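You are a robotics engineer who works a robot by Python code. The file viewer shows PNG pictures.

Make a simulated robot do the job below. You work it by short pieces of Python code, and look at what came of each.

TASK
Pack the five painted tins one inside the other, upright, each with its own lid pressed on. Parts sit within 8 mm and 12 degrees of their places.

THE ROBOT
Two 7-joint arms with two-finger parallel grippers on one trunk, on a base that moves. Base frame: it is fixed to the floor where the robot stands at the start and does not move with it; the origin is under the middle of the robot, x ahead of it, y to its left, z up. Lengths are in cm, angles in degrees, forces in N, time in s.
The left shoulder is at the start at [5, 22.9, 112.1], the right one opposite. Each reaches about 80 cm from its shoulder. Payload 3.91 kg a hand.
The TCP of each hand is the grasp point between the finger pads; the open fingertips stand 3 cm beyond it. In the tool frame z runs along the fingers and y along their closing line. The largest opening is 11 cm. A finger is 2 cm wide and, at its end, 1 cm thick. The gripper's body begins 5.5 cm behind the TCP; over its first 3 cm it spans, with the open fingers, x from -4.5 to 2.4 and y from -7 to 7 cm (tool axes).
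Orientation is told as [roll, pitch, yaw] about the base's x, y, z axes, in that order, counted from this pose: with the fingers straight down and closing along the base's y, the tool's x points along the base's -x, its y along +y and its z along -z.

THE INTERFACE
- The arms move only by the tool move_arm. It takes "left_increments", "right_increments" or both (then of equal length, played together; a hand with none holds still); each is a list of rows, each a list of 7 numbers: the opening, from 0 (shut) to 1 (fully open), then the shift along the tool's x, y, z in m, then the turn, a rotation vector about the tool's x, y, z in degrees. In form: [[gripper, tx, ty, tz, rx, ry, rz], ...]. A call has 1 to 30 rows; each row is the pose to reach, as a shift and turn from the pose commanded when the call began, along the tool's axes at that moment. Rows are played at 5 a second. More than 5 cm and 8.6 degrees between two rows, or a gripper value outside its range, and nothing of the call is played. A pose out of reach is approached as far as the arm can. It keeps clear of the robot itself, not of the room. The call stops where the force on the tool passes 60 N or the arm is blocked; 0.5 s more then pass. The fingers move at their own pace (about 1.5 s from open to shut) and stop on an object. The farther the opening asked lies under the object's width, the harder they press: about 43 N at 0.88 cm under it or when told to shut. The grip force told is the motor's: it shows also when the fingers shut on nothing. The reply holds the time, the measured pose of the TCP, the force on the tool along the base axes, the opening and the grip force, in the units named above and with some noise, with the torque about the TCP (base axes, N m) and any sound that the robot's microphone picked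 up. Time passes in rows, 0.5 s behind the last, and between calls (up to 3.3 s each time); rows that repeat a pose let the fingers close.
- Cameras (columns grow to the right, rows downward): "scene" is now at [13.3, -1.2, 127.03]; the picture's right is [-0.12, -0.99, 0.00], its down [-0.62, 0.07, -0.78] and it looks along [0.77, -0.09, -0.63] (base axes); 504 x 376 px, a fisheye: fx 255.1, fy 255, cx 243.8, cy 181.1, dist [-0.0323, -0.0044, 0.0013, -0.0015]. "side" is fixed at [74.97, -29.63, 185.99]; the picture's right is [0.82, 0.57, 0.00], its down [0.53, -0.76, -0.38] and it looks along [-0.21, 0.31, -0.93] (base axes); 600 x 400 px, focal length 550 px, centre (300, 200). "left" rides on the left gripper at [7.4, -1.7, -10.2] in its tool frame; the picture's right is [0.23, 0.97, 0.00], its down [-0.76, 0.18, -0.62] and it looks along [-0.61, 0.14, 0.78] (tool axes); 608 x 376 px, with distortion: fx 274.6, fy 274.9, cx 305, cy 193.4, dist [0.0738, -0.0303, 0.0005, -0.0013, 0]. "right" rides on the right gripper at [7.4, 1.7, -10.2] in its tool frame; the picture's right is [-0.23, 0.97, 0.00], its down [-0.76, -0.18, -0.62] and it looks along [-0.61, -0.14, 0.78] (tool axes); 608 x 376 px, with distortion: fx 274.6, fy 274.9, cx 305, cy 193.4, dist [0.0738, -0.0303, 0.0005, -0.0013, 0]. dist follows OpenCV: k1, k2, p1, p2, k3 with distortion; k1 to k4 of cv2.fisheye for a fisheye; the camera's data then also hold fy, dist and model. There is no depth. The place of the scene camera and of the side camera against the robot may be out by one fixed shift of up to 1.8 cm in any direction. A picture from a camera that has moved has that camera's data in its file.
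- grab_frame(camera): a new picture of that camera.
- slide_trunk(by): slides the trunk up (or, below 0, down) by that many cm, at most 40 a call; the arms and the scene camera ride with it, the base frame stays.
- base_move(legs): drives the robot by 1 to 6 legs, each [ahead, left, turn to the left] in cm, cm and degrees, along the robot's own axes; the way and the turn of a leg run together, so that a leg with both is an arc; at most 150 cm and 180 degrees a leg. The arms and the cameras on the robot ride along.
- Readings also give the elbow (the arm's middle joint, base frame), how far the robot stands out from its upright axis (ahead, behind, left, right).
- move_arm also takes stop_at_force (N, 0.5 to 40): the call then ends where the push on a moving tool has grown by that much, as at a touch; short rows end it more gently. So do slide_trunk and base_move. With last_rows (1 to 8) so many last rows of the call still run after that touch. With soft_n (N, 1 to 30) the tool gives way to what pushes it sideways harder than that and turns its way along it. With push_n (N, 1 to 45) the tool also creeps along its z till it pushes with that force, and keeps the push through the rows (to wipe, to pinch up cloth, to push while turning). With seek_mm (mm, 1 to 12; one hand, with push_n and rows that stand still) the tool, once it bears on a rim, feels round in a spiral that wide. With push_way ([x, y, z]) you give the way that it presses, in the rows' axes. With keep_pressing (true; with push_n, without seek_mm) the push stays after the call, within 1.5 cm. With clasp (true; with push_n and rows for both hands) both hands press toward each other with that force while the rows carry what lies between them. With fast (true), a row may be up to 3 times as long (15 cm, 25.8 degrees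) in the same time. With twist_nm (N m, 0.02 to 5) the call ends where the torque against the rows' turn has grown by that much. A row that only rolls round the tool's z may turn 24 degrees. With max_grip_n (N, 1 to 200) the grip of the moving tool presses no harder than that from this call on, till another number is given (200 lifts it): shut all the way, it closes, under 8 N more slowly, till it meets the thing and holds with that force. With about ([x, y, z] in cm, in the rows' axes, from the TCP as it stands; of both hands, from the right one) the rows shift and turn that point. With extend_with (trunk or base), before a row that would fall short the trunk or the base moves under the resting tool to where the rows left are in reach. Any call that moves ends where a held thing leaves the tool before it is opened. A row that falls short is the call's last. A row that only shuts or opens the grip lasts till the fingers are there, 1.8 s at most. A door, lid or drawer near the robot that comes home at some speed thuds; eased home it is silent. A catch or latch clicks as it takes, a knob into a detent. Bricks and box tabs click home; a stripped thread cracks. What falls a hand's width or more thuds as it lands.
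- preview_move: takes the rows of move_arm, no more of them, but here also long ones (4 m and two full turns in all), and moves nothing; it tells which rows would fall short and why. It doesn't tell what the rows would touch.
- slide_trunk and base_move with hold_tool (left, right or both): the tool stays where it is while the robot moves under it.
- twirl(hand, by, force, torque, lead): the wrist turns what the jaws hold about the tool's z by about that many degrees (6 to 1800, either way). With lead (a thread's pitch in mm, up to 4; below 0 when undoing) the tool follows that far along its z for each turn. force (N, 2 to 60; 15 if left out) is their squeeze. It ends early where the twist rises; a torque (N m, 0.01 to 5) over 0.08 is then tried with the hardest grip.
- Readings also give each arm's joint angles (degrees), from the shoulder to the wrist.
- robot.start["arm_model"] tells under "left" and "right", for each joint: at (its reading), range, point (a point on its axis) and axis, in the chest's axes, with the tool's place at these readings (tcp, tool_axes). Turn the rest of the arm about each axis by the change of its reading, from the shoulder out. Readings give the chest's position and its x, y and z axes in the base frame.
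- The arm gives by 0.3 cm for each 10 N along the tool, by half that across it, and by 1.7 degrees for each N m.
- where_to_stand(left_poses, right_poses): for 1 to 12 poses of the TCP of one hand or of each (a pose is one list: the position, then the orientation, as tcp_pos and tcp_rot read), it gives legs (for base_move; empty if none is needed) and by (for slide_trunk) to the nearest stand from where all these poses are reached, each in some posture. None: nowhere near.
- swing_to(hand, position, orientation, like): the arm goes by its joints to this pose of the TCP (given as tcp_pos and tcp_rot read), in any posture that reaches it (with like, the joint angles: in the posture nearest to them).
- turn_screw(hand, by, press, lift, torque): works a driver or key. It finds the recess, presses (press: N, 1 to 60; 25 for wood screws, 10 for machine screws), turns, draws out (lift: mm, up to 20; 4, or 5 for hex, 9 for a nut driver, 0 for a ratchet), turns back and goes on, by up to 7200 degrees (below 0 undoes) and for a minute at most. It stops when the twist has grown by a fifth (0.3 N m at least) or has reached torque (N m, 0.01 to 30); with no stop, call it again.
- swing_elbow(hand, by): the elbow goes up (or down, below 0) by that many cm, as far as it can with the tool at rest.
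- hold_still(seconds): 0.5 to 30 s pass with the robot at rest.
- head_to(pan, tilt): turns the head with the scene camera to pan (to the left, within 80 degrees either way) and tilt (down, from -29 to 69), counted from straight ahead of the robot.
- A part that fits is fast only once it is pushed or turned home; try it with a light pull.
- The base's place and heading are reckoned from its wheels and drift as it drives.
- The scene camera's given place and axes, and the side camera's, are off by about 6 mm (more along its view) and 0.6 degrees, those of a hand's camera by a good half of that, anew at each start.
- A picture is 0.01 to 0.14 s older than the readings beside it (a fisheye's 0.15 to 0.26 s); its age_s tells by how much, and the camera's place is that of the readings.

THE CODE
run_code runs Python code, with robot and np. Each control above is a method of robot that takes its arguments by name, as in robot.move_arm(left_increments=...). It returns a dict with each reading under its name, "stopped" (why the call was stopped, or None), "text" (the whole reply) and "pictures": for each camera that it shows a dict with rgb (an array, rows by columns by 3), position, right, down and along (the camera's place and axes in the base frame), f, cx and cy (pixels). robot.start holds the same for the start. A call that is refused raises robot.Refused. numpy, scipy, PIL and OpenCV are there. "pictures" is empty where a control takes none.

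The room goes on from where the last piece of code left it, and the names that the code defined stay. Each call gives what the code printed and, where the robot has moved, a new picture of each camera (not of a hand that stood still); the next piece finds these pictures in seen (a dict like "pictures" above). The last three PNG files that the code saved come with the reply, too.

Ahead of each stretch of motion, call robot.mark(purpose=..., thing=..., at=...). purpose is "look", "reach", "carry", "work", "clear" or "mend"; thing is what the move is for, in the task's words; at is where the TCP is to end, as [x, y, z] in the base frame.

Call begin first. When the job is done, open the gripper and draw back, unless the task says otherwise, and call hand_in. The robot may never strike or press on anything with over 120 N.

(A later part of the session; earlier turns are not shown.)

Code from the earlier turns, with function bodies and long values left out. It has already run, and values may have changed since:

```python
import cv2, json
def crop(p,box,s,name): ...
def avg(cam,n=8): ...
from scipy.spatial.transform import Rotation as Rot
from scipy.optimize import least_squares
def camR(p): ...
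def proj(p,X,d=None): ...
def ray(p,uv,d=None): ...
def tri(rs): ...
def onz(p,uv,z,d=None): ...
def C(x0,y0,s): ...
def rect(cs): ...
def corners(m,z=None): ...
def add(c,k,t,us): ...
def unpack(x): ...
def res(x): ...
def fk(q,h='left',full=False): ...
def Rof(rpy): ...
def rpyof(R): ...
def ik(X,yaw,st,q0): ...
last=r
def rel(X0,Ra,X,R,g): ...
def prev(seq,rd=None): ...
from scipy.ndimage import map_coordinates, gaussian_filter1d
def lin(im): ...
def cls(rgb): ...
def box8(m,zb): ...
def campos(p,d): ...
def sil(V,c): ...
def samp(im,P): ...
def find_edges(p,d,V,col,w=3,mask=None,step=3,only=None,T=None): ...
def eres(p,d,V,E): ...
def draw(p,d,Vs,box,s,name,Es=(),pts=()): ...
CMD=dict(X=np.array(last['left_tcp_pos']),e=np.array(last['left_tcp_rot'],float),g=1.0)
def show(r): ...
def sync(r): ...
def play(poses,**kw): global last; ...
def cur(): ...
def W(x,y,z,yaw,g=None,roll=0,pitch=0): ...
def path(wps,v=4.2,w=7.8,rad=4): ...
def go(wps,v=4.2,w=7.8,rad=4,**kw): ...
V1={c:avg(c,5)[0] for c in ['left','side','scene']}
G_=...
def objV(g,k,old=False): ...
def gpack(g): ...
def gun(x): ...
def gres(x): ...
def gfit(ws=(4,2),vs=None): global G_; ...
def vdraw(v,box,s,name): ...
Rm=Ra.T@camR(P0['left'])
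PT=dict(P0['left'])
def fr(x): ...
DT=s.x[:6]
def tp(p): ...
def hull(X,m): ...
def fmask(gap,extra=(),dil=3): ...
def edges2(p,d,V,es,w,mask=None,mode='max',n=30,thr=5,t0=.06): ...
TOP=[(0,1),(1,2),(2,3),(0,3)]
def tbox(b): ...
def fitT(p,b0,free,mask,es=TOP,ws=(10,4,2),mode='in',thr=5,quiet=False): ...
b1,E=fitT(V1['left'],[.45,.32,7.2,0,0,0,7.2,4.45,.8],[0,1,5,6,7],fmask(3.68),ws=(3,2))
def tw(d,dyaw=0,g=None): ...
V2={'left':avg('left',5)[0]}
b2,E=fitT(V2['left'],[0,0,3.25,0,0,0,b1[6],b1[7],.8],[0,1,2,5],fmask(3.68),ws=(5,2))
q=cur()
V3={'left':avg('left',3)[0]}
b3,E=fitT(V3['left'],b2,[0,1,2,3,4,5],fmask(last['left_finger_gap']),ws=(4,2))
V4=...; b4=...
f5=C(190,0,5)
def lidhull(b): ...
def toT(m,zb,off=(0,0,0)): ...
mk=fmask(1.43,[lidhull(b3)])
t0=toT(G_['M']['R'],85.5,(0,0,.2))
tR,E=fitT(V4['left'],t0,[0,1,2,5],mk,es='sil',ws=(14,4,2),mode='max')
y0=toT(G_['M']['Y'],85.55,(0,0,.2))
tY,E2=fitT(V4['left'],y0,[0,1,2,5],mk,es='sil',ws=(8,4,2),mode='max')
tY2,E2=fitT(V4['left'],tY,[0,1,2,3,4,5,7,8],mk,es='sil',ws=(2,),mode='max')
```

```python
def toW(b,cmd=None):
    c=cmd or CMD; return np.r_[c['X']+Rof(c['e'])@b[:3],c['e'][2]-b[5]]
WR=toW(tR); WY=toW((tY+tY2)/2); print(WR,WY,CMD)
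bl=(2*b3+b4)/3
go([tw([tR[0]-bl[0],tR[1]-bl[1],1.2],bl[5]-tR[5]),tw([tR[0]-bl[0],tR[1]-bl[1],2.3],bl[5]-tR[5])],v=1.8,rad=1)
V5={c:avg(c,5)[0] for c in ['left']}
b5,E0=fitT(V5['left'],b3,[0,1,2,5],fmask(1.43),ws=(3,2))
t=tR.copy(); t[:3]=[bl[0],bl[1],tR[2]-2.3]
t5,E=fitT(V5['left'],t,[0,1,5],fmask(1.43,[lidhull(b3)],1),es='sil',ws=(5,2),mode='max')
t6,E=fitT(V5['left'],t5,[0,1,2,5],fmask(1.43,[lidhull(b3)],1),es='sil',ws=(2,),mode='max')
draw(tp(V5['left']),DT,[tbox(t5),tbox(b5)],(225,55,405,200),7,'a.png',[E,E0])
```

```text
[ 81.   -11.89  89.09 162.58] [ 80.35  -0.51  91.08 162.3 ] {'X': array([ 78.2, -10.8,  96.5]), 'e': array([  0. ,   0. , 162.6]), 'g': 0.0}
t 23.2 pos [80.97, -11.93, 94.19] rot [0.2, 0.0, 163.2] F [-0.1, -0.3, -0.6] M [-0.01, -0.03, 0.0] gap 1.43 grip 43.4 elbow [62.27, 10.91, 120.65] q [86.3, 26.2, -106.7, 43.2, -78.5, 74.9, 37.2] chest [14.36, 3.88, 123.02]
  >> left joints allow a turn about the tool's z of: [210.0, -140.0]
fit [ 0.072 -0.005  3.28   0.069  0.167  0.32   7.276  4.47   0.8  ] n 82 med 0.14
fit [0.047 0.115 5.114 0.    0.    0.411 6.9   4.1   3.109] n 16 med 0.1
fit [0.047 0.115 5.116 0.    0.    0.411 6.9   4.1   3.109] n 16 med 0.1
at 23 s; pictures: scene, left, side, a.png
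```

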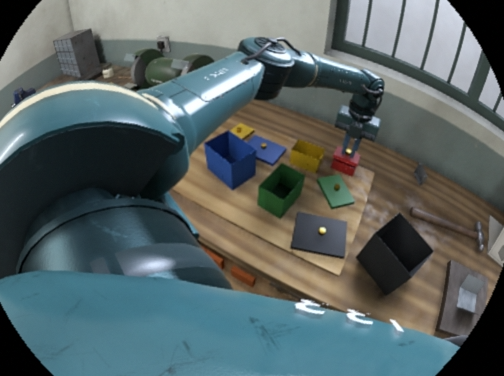

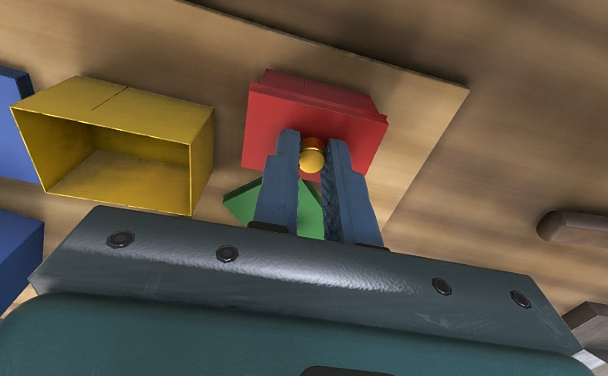

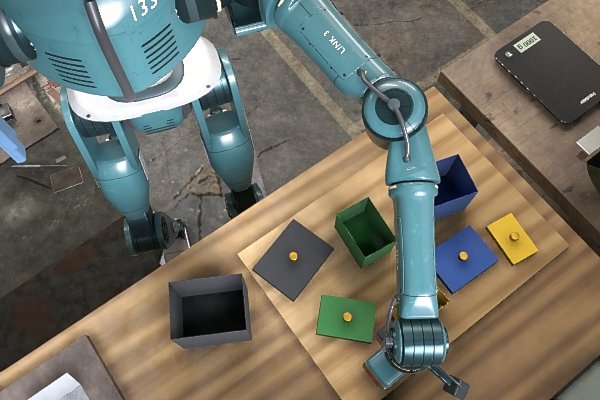

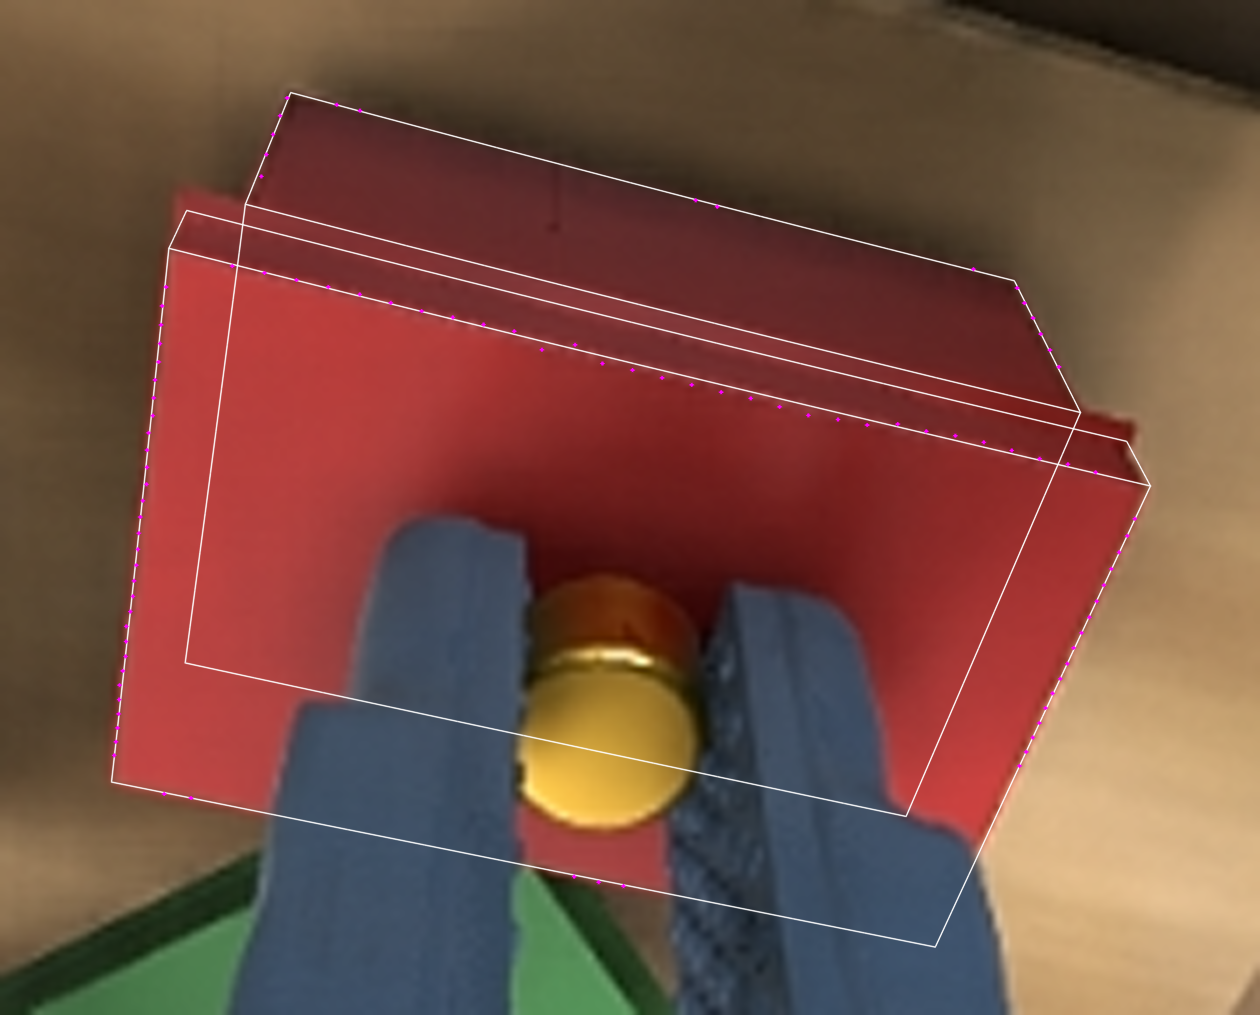

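```python
robot.mark(purpose="work",thing="lid of the red tin",at=[81.0,-12.0,92.4])
r=play([tw([-.02,.12,z]) for z in [.3,.6,.85,1.05,1.25,1.45,1.65,1.85,2.05]],stop_at_force=6)
def chk(b,t,dz,name='a.png',box=(215,45,415,205),s=6,thr=3):
    p=avg('left',5)[0]; g=last['left_finger_gap']
    bb,E0=fitT(p,b,[0,1,2,3,4,5],fmask(g),ws=(4,2))
    t=t.copy(); t[2]-=dz
    tt,E=fitT(p,t,[0,1,5],fmask(g,[lidhull(bb)],1),es='sil',ws=(5,2),mode='max',thr=thr)
    draw(tp(p),DT,[tbox(tt),tbox(bb)],box,s,name,[E,E0]); return p,bb,tt
p,b6,t6=chk(b5,t5,94.2-r['left_tcp_pos'][2])
```

```text
t 25.8 pos [80.89, -12.05, 92.51] rot [0.2, 0.0, 163.2] F [0.9, 0.4, 0.8] M [0.0, 0.0, 0.01] gap 1.43 grip 43.2 elbow [62.0, 10.02, 119.5] q [84.3, 25.0, -106.7, 41.0, -78.7, 73.4, 36.4] chest [14.34, 3.88, 123.01]
  >> left joints allow a turn about the tool's z of: [200.0, -140.0]
  >> stopped in row 9 (left hand): the force on the tool changed by as much as was asked; the commanded pose now lies on the row's line, as far along as the tool got
fit [ 0.076 -0.001  3.273  0.276 -0.009  0.372  7.276  4.47   0.8  ] n 80 med 0.1
fit [ 0.133 -0.055  3.424  0.     0.     0.433  6.9    4.1    3.109] n 27 med 0.2
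at 26 s; pictures: scene, left, side, a.png
```

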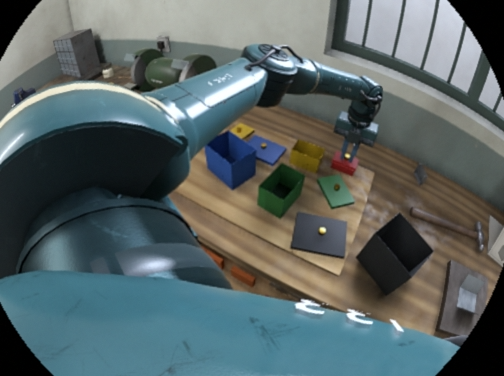

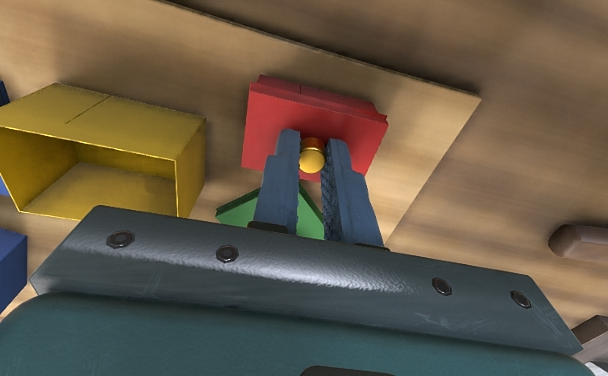

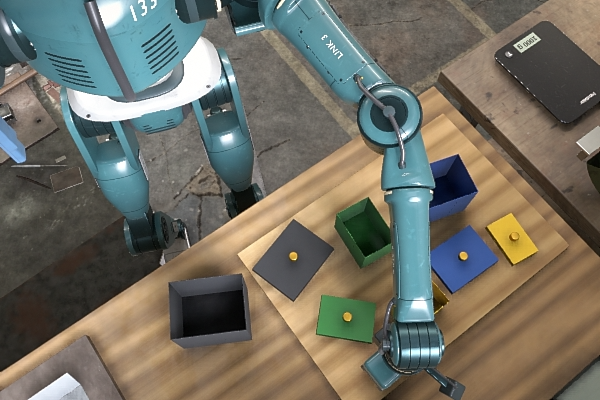

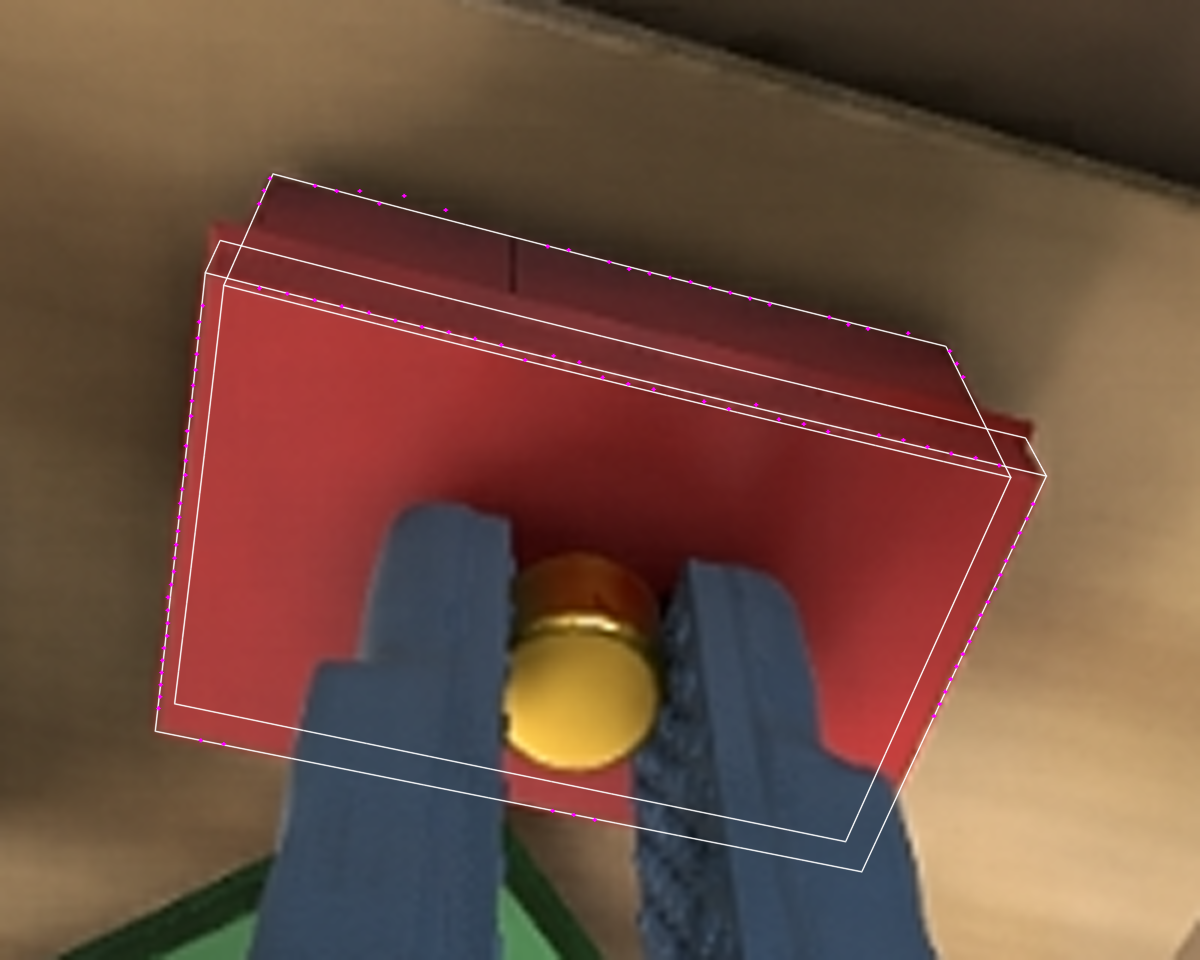

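```python
r=play([cur()]*5,push_n=22)
p,b7,t7=chk(b6,t5,94.2-r['left_tcp_pos'][2])
```

```text
t 27.0 pos [80.98, -12.13, 92.32] rot [0.2, 0.4, 163.2] F [-2.8, 3.4, 20.1] M [0.11, 0.09, -0.03] gap 1.43 grip 42.9 elbow [62.0, 9.49, 119.3] q [83.7, 24.4, -106.4, 39.5, -78.6, 73.3, 35.7] chest [14.21, 3.82, 122.91]
  >> left_mean force: [-1.85, 2.57, 14.5]
  >> left joints allow a turn about the tool's z of: [200.0, -140.0]
  >> heard: snap
fit [ 0.082 -0.004  3.264  0.748 -0.308  0.359  7.276  4.47   0.8  ] n 81 med 0.11
fit [ 0.193 -0.048  3.234  0.     0.     0.891  6.9    4.1    3.109] n 25 med 0.4
at 27 s; pictures: scene, side, a.png
```

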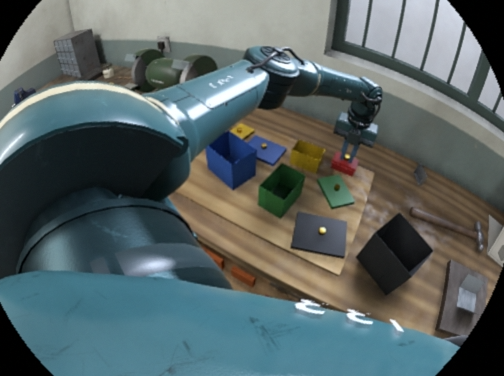

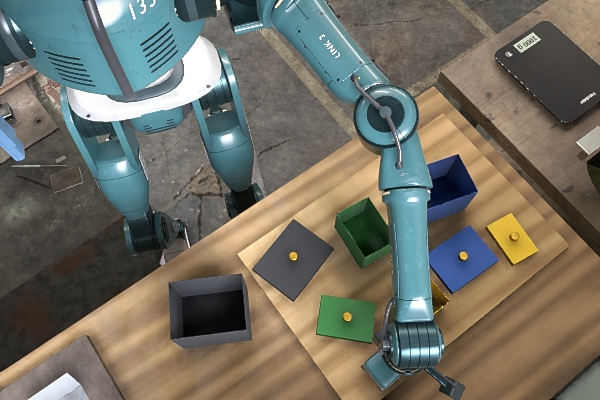

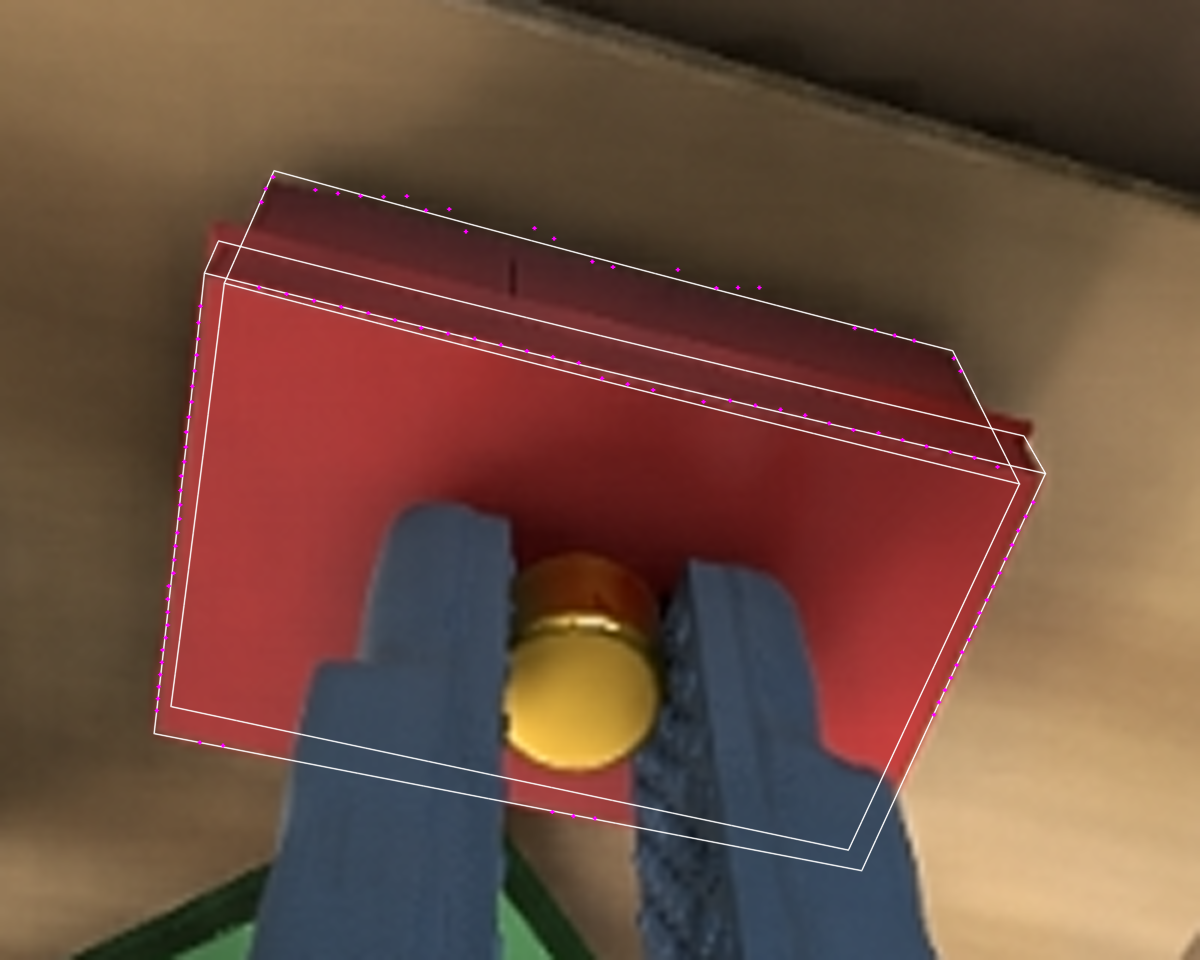

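```python
MOUNT=np.array([7.29,-1.70,-10.1])
def campose(p):
    R=camR(p)@Rm.T; return p['position']-R@MOUNT,rpyof(R)
print(campose(p),campose(V5['left']),campose(V4['left']))
robot.mark(purpose="carry",thing="red tin",at=[80.35,-0.5,92.6])
x,y,z=CMD['X']
r=play([W(x,y,z+d,163) for d in [.3,.7,1.2,1.7,2.0]])
print(CMD)
t=t5.copy(); t[2]=3.38
p,b8,t8=chk(b6,t,0)
```

```text
(array([ 81.13, -12.02,  92.47]), array([  0.29,   0.35, 163.12])) (array([ 81.21, -11.95,  94.29]), array([  0.35,   0.11, 163.01])) (array([ 78.34, -10.93,  96.45]), array([ -0.18,   0.01, 162.61]))
t 28.5 pos [80.94, -12.15, 93.07] rot [0.1, -0.4, 162.7] F [0.0, -0.5, -1.3] M [0.03, 0.03, -0.02] gap 1.43 grip 43.7 elbow [61.94, 9.57, 119.59] q [84.6, 24.6, -106.3, 40.2, -78.5, 74.6, 35.5] chest [14.43, 3.89, 123.01]
  >> left joints allow a turn about the tool's z of: [200.0, -140.0]
{'X': array([ 80.98, -12.13,  94.32]), 'e': array([  0.,   0., 163.]), 'g': 0.0}
fit [ 0.086 -0.002  3.262  0.5   -0.028  0.081  7.276  4.47   0.8  ] n 80 med 0.11
fit [ 0.13  -0.034  3.38   0.     0.     0.103  6.9    4.1    3.109] n 34 med 0.1
at 29 s; pictures: scene, left, side, a.png
```

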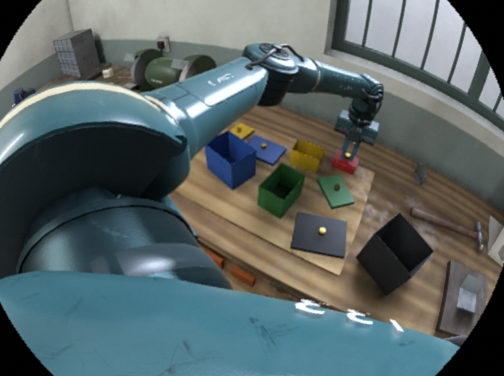

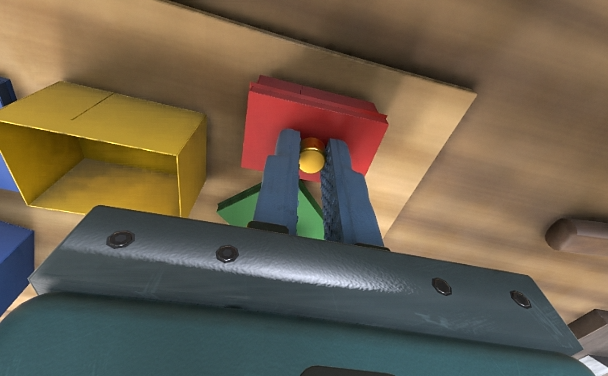

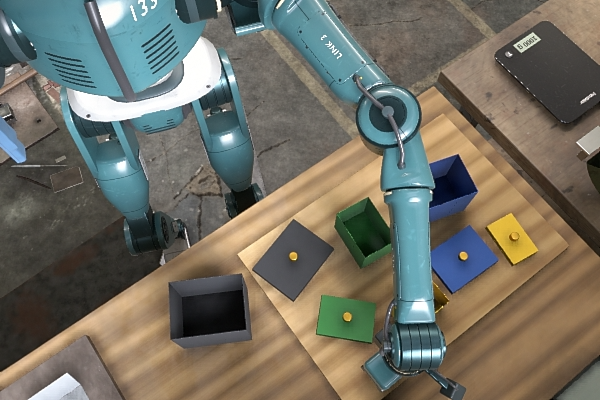

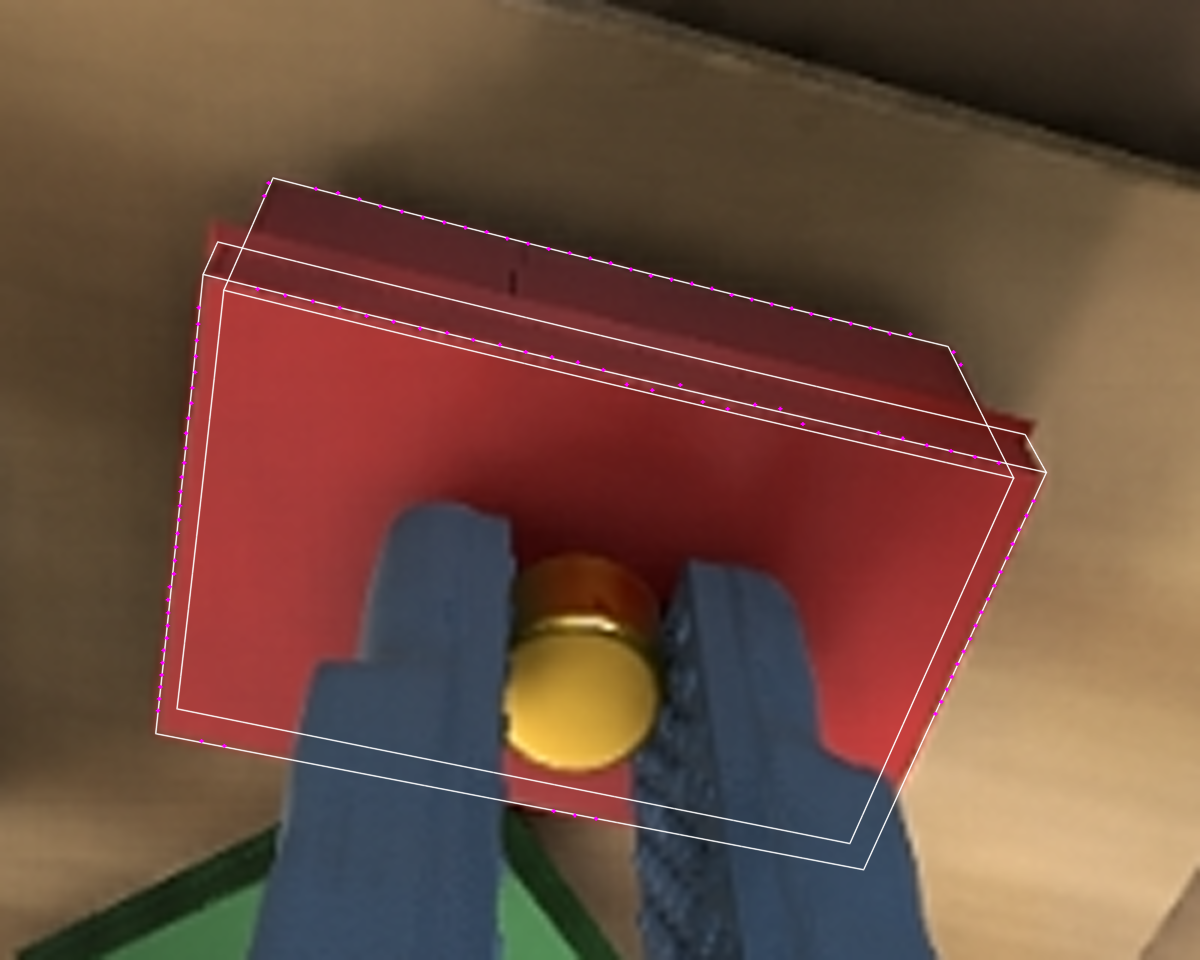

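```python
sync(last); x,y,z=CMD['X']
go([W(x,y,100.3,162.7),W(80.3,-.5,100.3,162.5),W(80.3,-.5,98.5,162.5)],v=3,rad=3)
V6={c:avg(c,5)[0] for c in ['left','scene']}
def fromW(Wp,dims):
    c=Rof(CMD['e']).T@(Wp[:3]-CMD['X']); return np.r_[c,0,0,(CMD['e'][2]-Wp[3]+90)%180-90,dims]
b9,E0=fitT(V6['left'],b8,[0,1,2,3,4,5],fmask(1.43),ws=(3,2))
y0=fromW(WY,[8.22,5.45,5.1]); print(y0)
mk=fmask(1.43,[lidhull(b9),tbox(t8)],2)
tY,E=fitT(V6['left'],y0,[0,1,5],mk,es='sil',ws=(8,3,2),mode='max',thr=3)
draw(tp(V6['left']),DT,[tbox(tY),tbox(t8)],(215,35,415,205),6,'a.png',[E,E0]); crop(V6['left'],(215,35,415,205),6,'b.png')
```

```text
t 30.8 pos [80.3, -0.56, 98.46] rot [-0.2, 0.2, 162.7] F [-0.5, 0.1, -1.5] M [0.02, 0.02, 0.0] gap 1.43 grip 43.3 elbow [63.09, 23.3, 124.01] q [94.1, 50.1, -107.7, 71.6, -83.1, 77.1, 41.2] chest [14.42, 3.89, 123.02]
  >> left joints allow a turn about the tool's z of: [210.0, -130.0]
fit [ 0.028 -0.019  3.321 -1.111 -0.098  0.105  7.276  4.47   0.8  ] n 82 med 0.16
[ 0.05 -0.01  7.42  0.    0.    0.2   8.22  5.45  5.1 ]
fit [-0.032  0.194  7.422  0.     0.     0.179  8.22   5.45   5.1  ] n 58 med 0.11
at 31 s; pictures: scene, left, side, a.png, b.png
```

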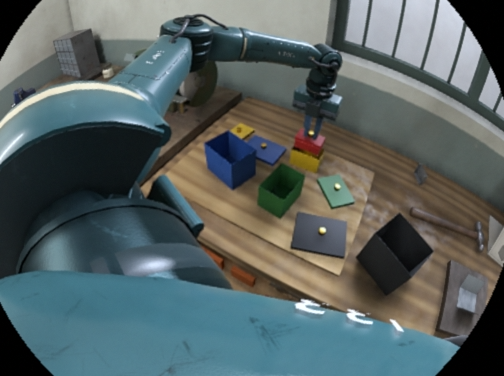

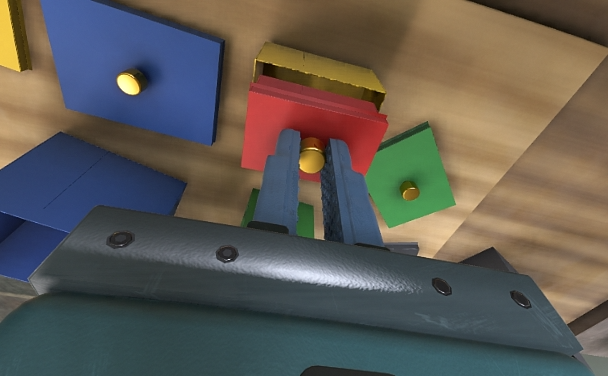

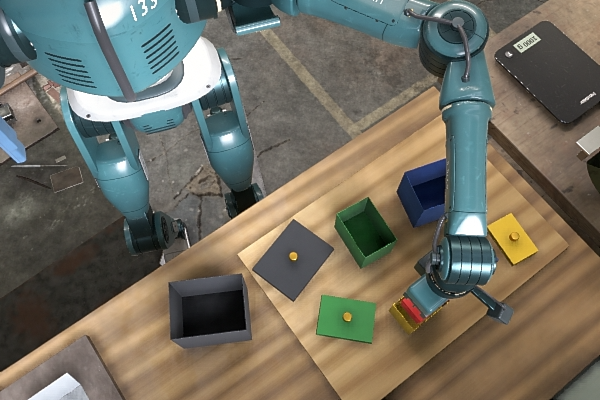

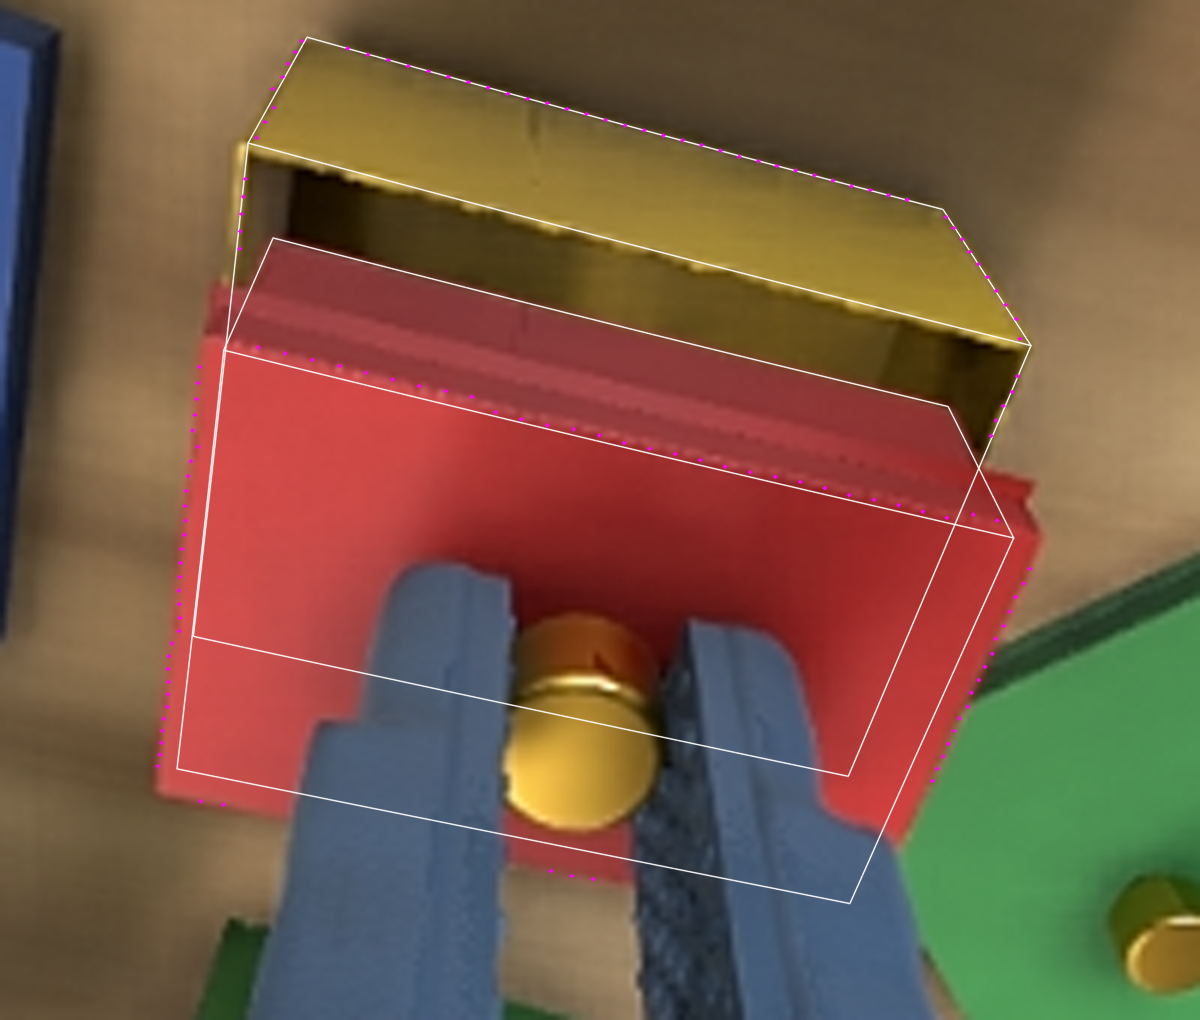

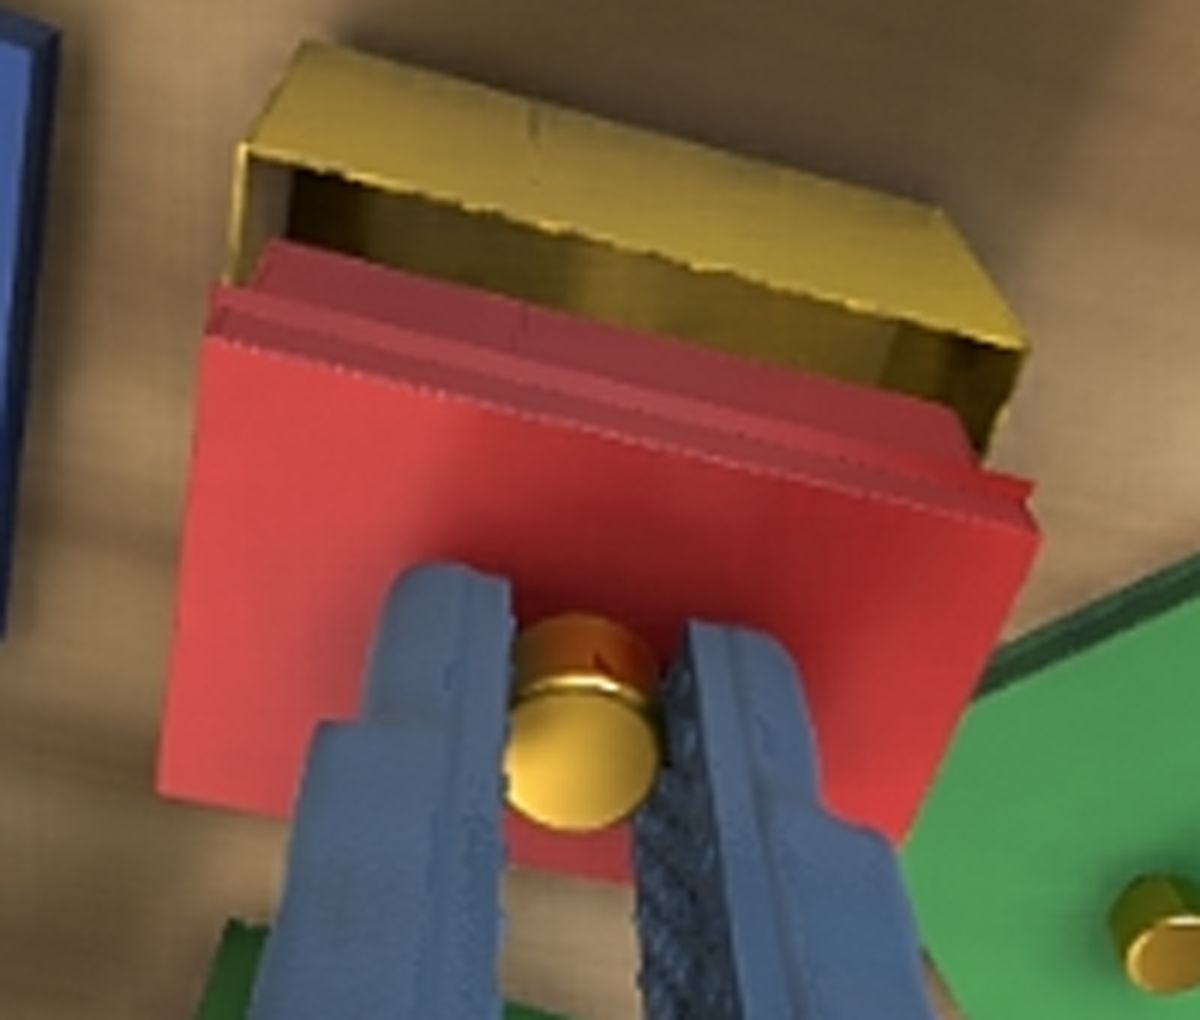

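```python
WY=toW(np.r_[-.04,.14,7.42,0,0,.18]); print(WY)
def lower(dx,dy,dyaw,depth,f=4,fast=.5):
    zs=[.2,.5]
    while zs[-1]<depth-.8: zs.append(zs[-1]+fast)
    while zs[-1]<depth+.4: zs.append(zs[-1]+.2)
    return play([tw([dx,dy,z],dyaw) for z in zs],stop_at_force=f)
r=lower(-.12,.16,0,5.95)
p=avg('left',4)[0]; crop(p,(205,35,425,205),5,'a.png')
```

```text
[ 80.22  -0.62  91.08 162.32]
t 35.0 pos [80.05, -0.65, 92.55] rot [-0.1, 0.2, 162.7] F [0.4, -0.4, 0.0] M [-0.07, 0.02, -0.01] gap 1.43 grip 43.4 elbow [63.1, 22.36, 121.13] q [87.2, 48.2, -108.1, 68.7, -84.5, 70.4, 40.8] chest [14.4, 3.89, 123.01]
  >> left joints allow a turn about the tool's z of: [210.0, -130.0]
  >> stopped in row 17 (left hand): the force on the tool changed by as much as was asked; the commanded pose now lies on the row's line, as far along as the tool got
at 35 s; pictures: scene, left, side, a.png
```

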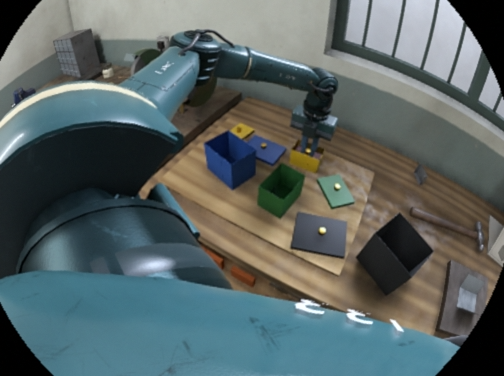

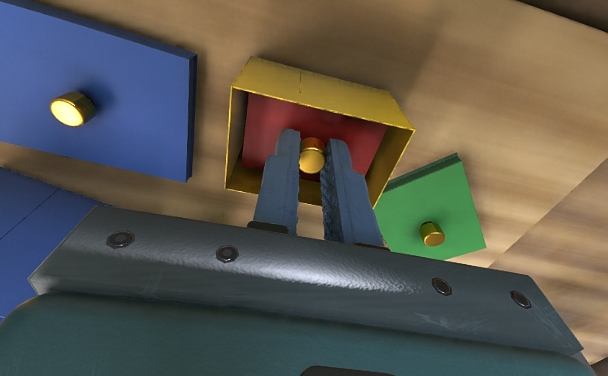

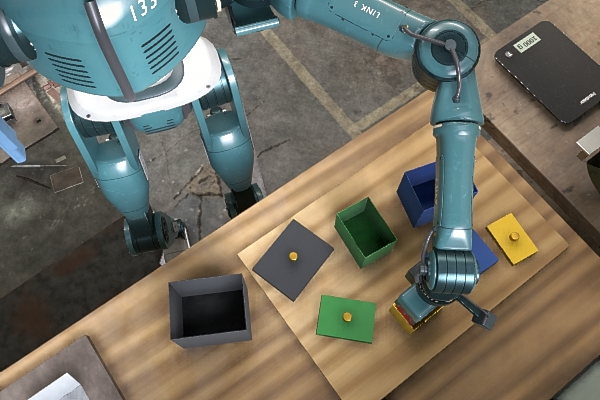

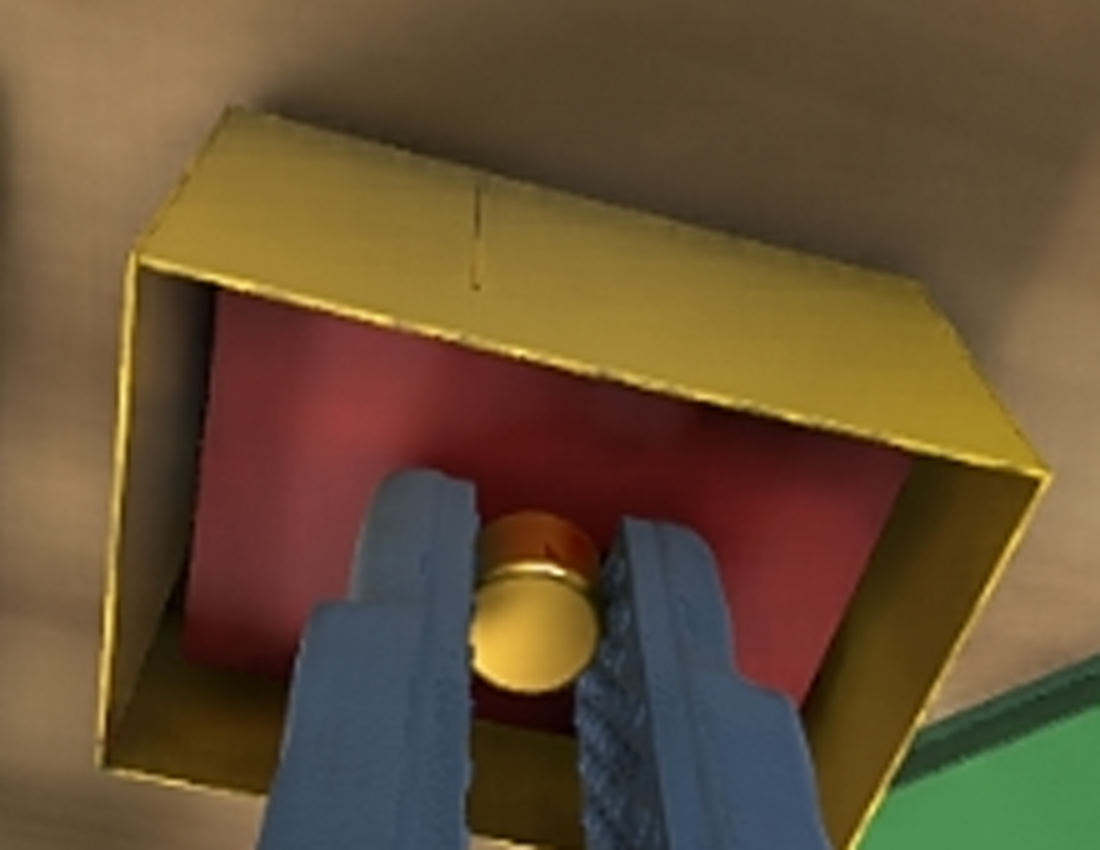

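```python
VY=p; cmdY=dict(CMD)
yy,E=fitT(p,[0,0,1.47,0,0,0,8.22,5.45,5.1],[0,1,5,6,7],fmask(1.43),ws=(5,3,2.5),mode='out')
g5=C(205,35,5)
print([onz(PT,g5(*u),1.47,DT) for u in [(128,251),(1052,470),(97,769)]],[onz(PT,g5(*u),6.55,DT) for u in [(229,104),(918,281)]])
WY=toW(yy); print(WY)
robot.mark(purpose="clear",thing="red tin",at=[80.1,-0.6,99])
q=cur(); q[6]=.3; play([q])
robot.mark(purpose="reach",thing="lid of the yellow tin",at=[88.5,21.3,90])
x,y,z=CMD['X']; ya=CMD['e'][2]
go([W(x,y,95.5,ya),W(x,y,101,ya-8),W(88.5,21.3,100,70),W(88.5,21.3,93.5,63.5)],rad=4)
V7={'left':avg('left',5)[0]}
l1,E=fitT(V7['left'],[0,0,6.6,0,0,0,8.6,5.79,.8],[0,1,5],fmask(3.3),ws=(14,6),thr=4)
l1,E=fitT(V7['left'],l1,[0,1,2,5,7],fmask(3.3),ws=(4,2),thr=4)
draw(tp(V7['left']),DT,[tbox(l1)],(215,25,415,185),6,'a.png',[E])
```

```text
fit [ 0.194 -0.036  1.47   0.     0.     0.083  8.274  5.468  5.1  ] n 86 med 0.18
[array([ 3.01, -4.16,  1.47]), array([3.01, 4.14, 1.47]), array([-2.51, -4.15,  1.47])] [array([ 3.01, -4.12,  6.55]), array([3.  , 4.08, 6.55])]
[ 80.25  -0.67  91.08 162.62]
t 35.8 pos [80.12, -0.51, 92.39] rot [-0.1, 0.2, 162.7] F [0.2, 0.6, -1.0] M [-0.01, -0.02, 0.01] gap 3.32 grip 0.1 elbow [63.49, 22.28, 121.08] q [87.1, 48.3, -108.1, 68.8, -84.5, 70.4, 40.8] chest [14.41, 3.89, 123.02]
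  >> left_mean force: [-0.13, -0.19, 0.21]
  >> left joints allow a turn about the tool's z of: [210.0, -130.0]
t 39.7 pos [88.86, 21.33, 93.37] rot [0.1, -0.2, 63.2] F [-0.5, -0.1, -0.9] M [-0.01, 0.02, 0.01] gap 3.32 grip 0.1 elbow [61.61, 30.18, 120.68] q [81.7, 62.9, -101.9, 47.5, -79.7, 73.4, -95.0] chest [14.34, 3.82, 123.36]
  >> left joints allow a turn about the tool's z of: [70.0, -270.0]
fit [ 0.348  0.139  6.6    0.     0.    -0.403  8.6    5.79   0.8  ] n 91 med 0.11
fit [ 0.352  0.139  6.614  0.     0.    -0.383  8.6    5.767  0.8  ] n 92 med 0.06
at 40 s; pictures: scene, left, side, a.png
```

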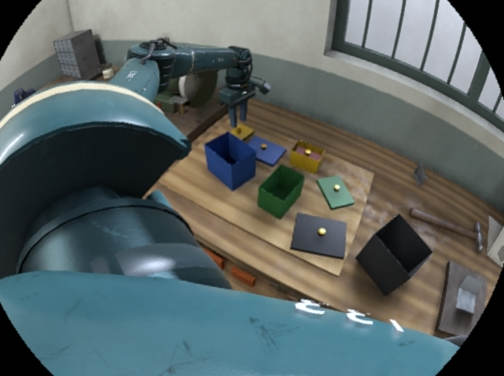

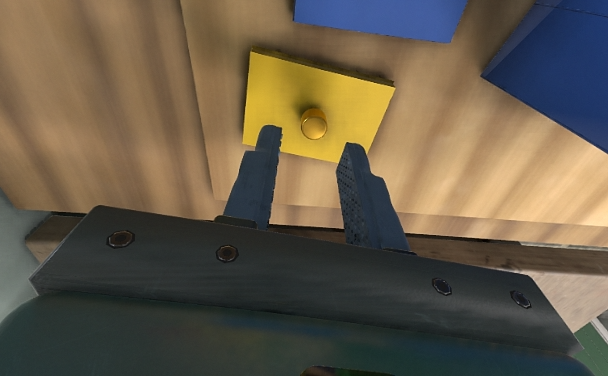

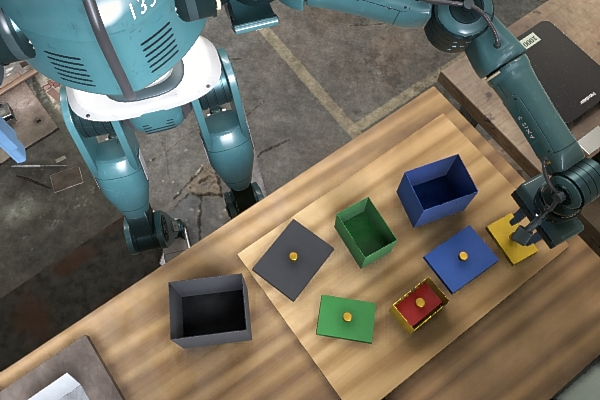

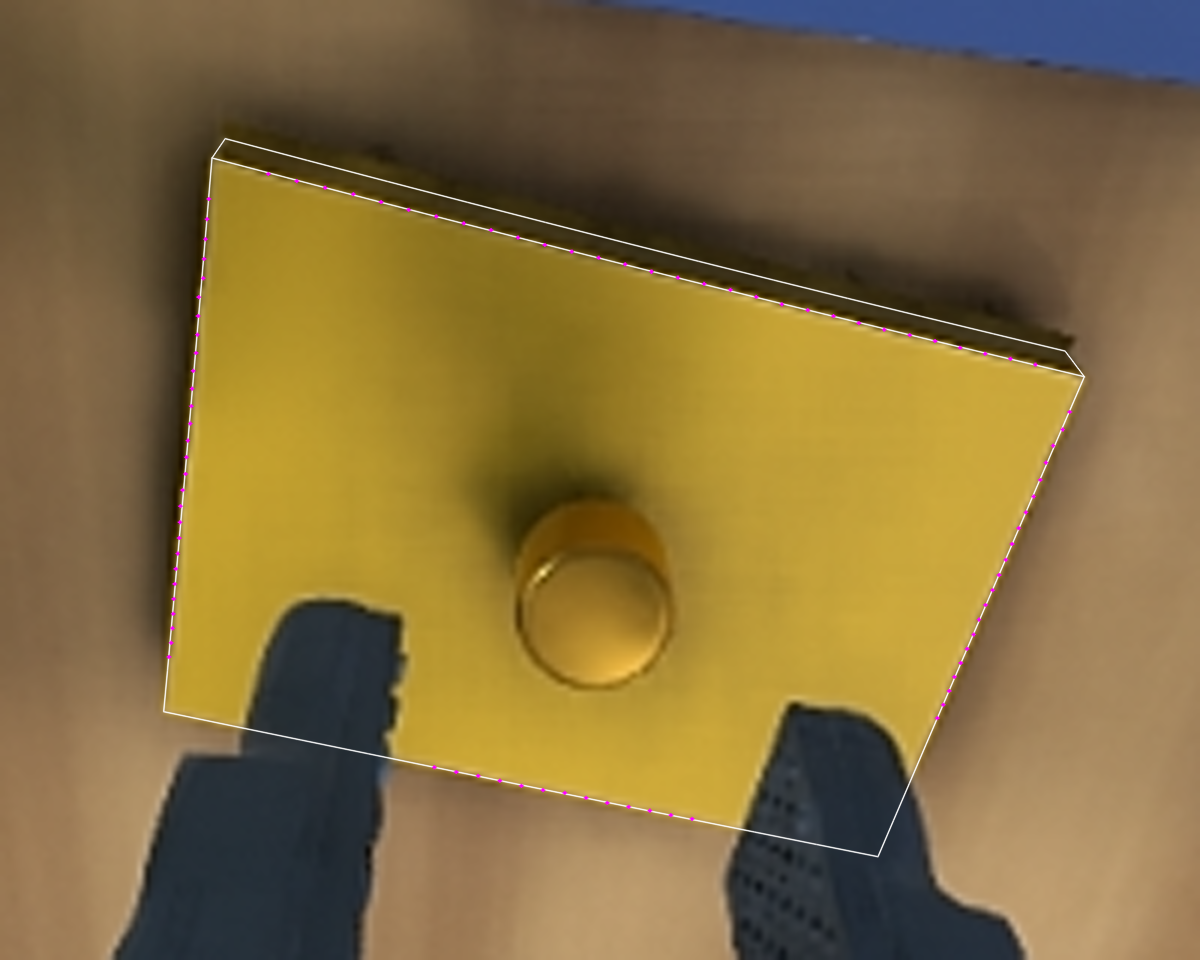

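```python
def pick(l):
    sync(last); dz=l[2]-3.25
    a=tw([l[0],l[1],dz*.45],-l[5]); b=tw([l[0],l[1],dz],-l[5]); a[3:5]=b[3:5]=0
    r=go([a,b],v=1.2,rad=1,stop_at_force=4); assert not r['stopped']
    q=cur(); q[6]=0; r=play([q]); assert 1.1<r['left_finger_gap']<1.8
    p=avg('left',4)[0]; b=l.copy(); b[:3]=[0,0,3.25]; b[5]=0
    b,E=fitT(p,b,[0,1,2,5],fmask(1.43),ws=(5,2),thr=4); fitT(p,b,[0,1,2,3,4,5],fmask(1.43),ws=(2,),thr=4)
    return b
bY=pick(l1)
robot.mark(purpose="carry",thing="lid of the yellow tin",at=[80.2,-0.65,94.4])
x,y,z=CMD['X']; ya=CMD['e'][2]
go([W(x,y,93,ya),W(x-.3,y-1.5,100,ya+8),W(WY[0],WY[1],100,WY[3]-4),W(WY[0],WY[1],97,WY[3])],rad=3.5)
def over(b,Wp,dims,box=(205,25,425,205),s=5,held=None,thr=3):
    sync(last); p=avg('left',6)[0]
    bb,E0=fitT(p,b,[0,1,5],fmask(1.43),ws=(3,2),thr=4)
    y0=fromW(Wp,dims); print('expect',y0)
    mk=fmask(1.43,[lidhull(bb)]+([tbox(held)] if held is not None else []),1)
    t,E=fitT(p,y0,[0,1,5],mk,es='sil',ws=(9,4),mode='max',thr=thr,quiet=True)
    t,E=fitT(p,t,[0,1,5],mk,es='sil',ws=(2.5,),mode='out',thr=thr)
    t2,E=fitT(p,t,[0,1,2,5],mk,es='sil',ws=(2.5,),mode='out',thr=thr)
    draw(tp(p),DT,[tbox(t2),tbox(bb)],box,s,'a.png',[E,E0]); crop(p,box,s,'b.png'); return p,bb,t,t2
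p,bb,t,t2=over(bY,WY,[8.24,5.44,5.1])
```

```text
t 41.6 pos [88.32, 21.12, 90.13] rot [0.3, -0.2, 63.8] F [0.2, 0.0, 0.0] M [-0.02, -0.01, -0.01] gap 3.32 grip 0.0 elbow [61.39, 29.59, 119.15] q [77.3, 61.4, -101.7, 46.2, -78.3, 69.5, -94.7] chest [14.34, 3.81, 123.36]
  >> left joints allow a turn about the tool's z of: [70.0, -270.0]
t 42.4 pos [88.32, 21.12, 90.13] rot [0.3, -0.2, 63.8] F [0.4, 0.7, -0.3] M [-0.01, -0.01, 0.03] gap 1.47 grip 43.0 elbow [61.39, 29.59, 119.15] q [77.3, 61.4, -101.7, 46.2, -78.3, 69.5, -94.7] chest [14.34, 3.82, 123.36]
  >> left_mean force: [0.22, -0.12, -0.04]
  >> left joints allow a turn about the tool's z of: [70.0, -270.0]
fit [-0.074 -0.005  3.379  0.     0.     0.201  8.6    5.767  0.8  ] n 87 med 0.07
fit [-0.074 -0.007  3.381 -0.106  0.069  0.168  8.6    5.767  0.8  ] n 87 med 0.07
t 46.3 pos [80.11, -0.71, 97.07] rot [0.0, -0.1, 163.0] F [1.1, 0.4, -0.5] M [0.0, 0.02, -0.01] gap 1.47 grip 43.3 elbow [62.93, 23.4, 122.81] q [91.5, 50.1, -106.0, 71.3, -84.1, 76.3, 41.6] chest [14.5, 3.81, 123.05]
  >> left joints allow a turn about the tool's z of: [210.0, -130.0]
fit [-0.057 -0.005  3.379  0.     0.     0.194  8.6    5.767  0.8  ] n 87 med 0.11
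expect [ 0.13 -0.08  5.99  0.    0.    0.38  8.24  5.44  5.1 ]
fit [0.305 0.031 5.989 0.    0.    0.541 8.24  5.44  5.1  ] n 51 med 0.12
fit [0.287 0.036 6.1   0.    0.    0.47  8.24  5.44  5.1  ] n 51 med 0.06
at 46 s; pictures: scene, left, side, a.png, b.png
```

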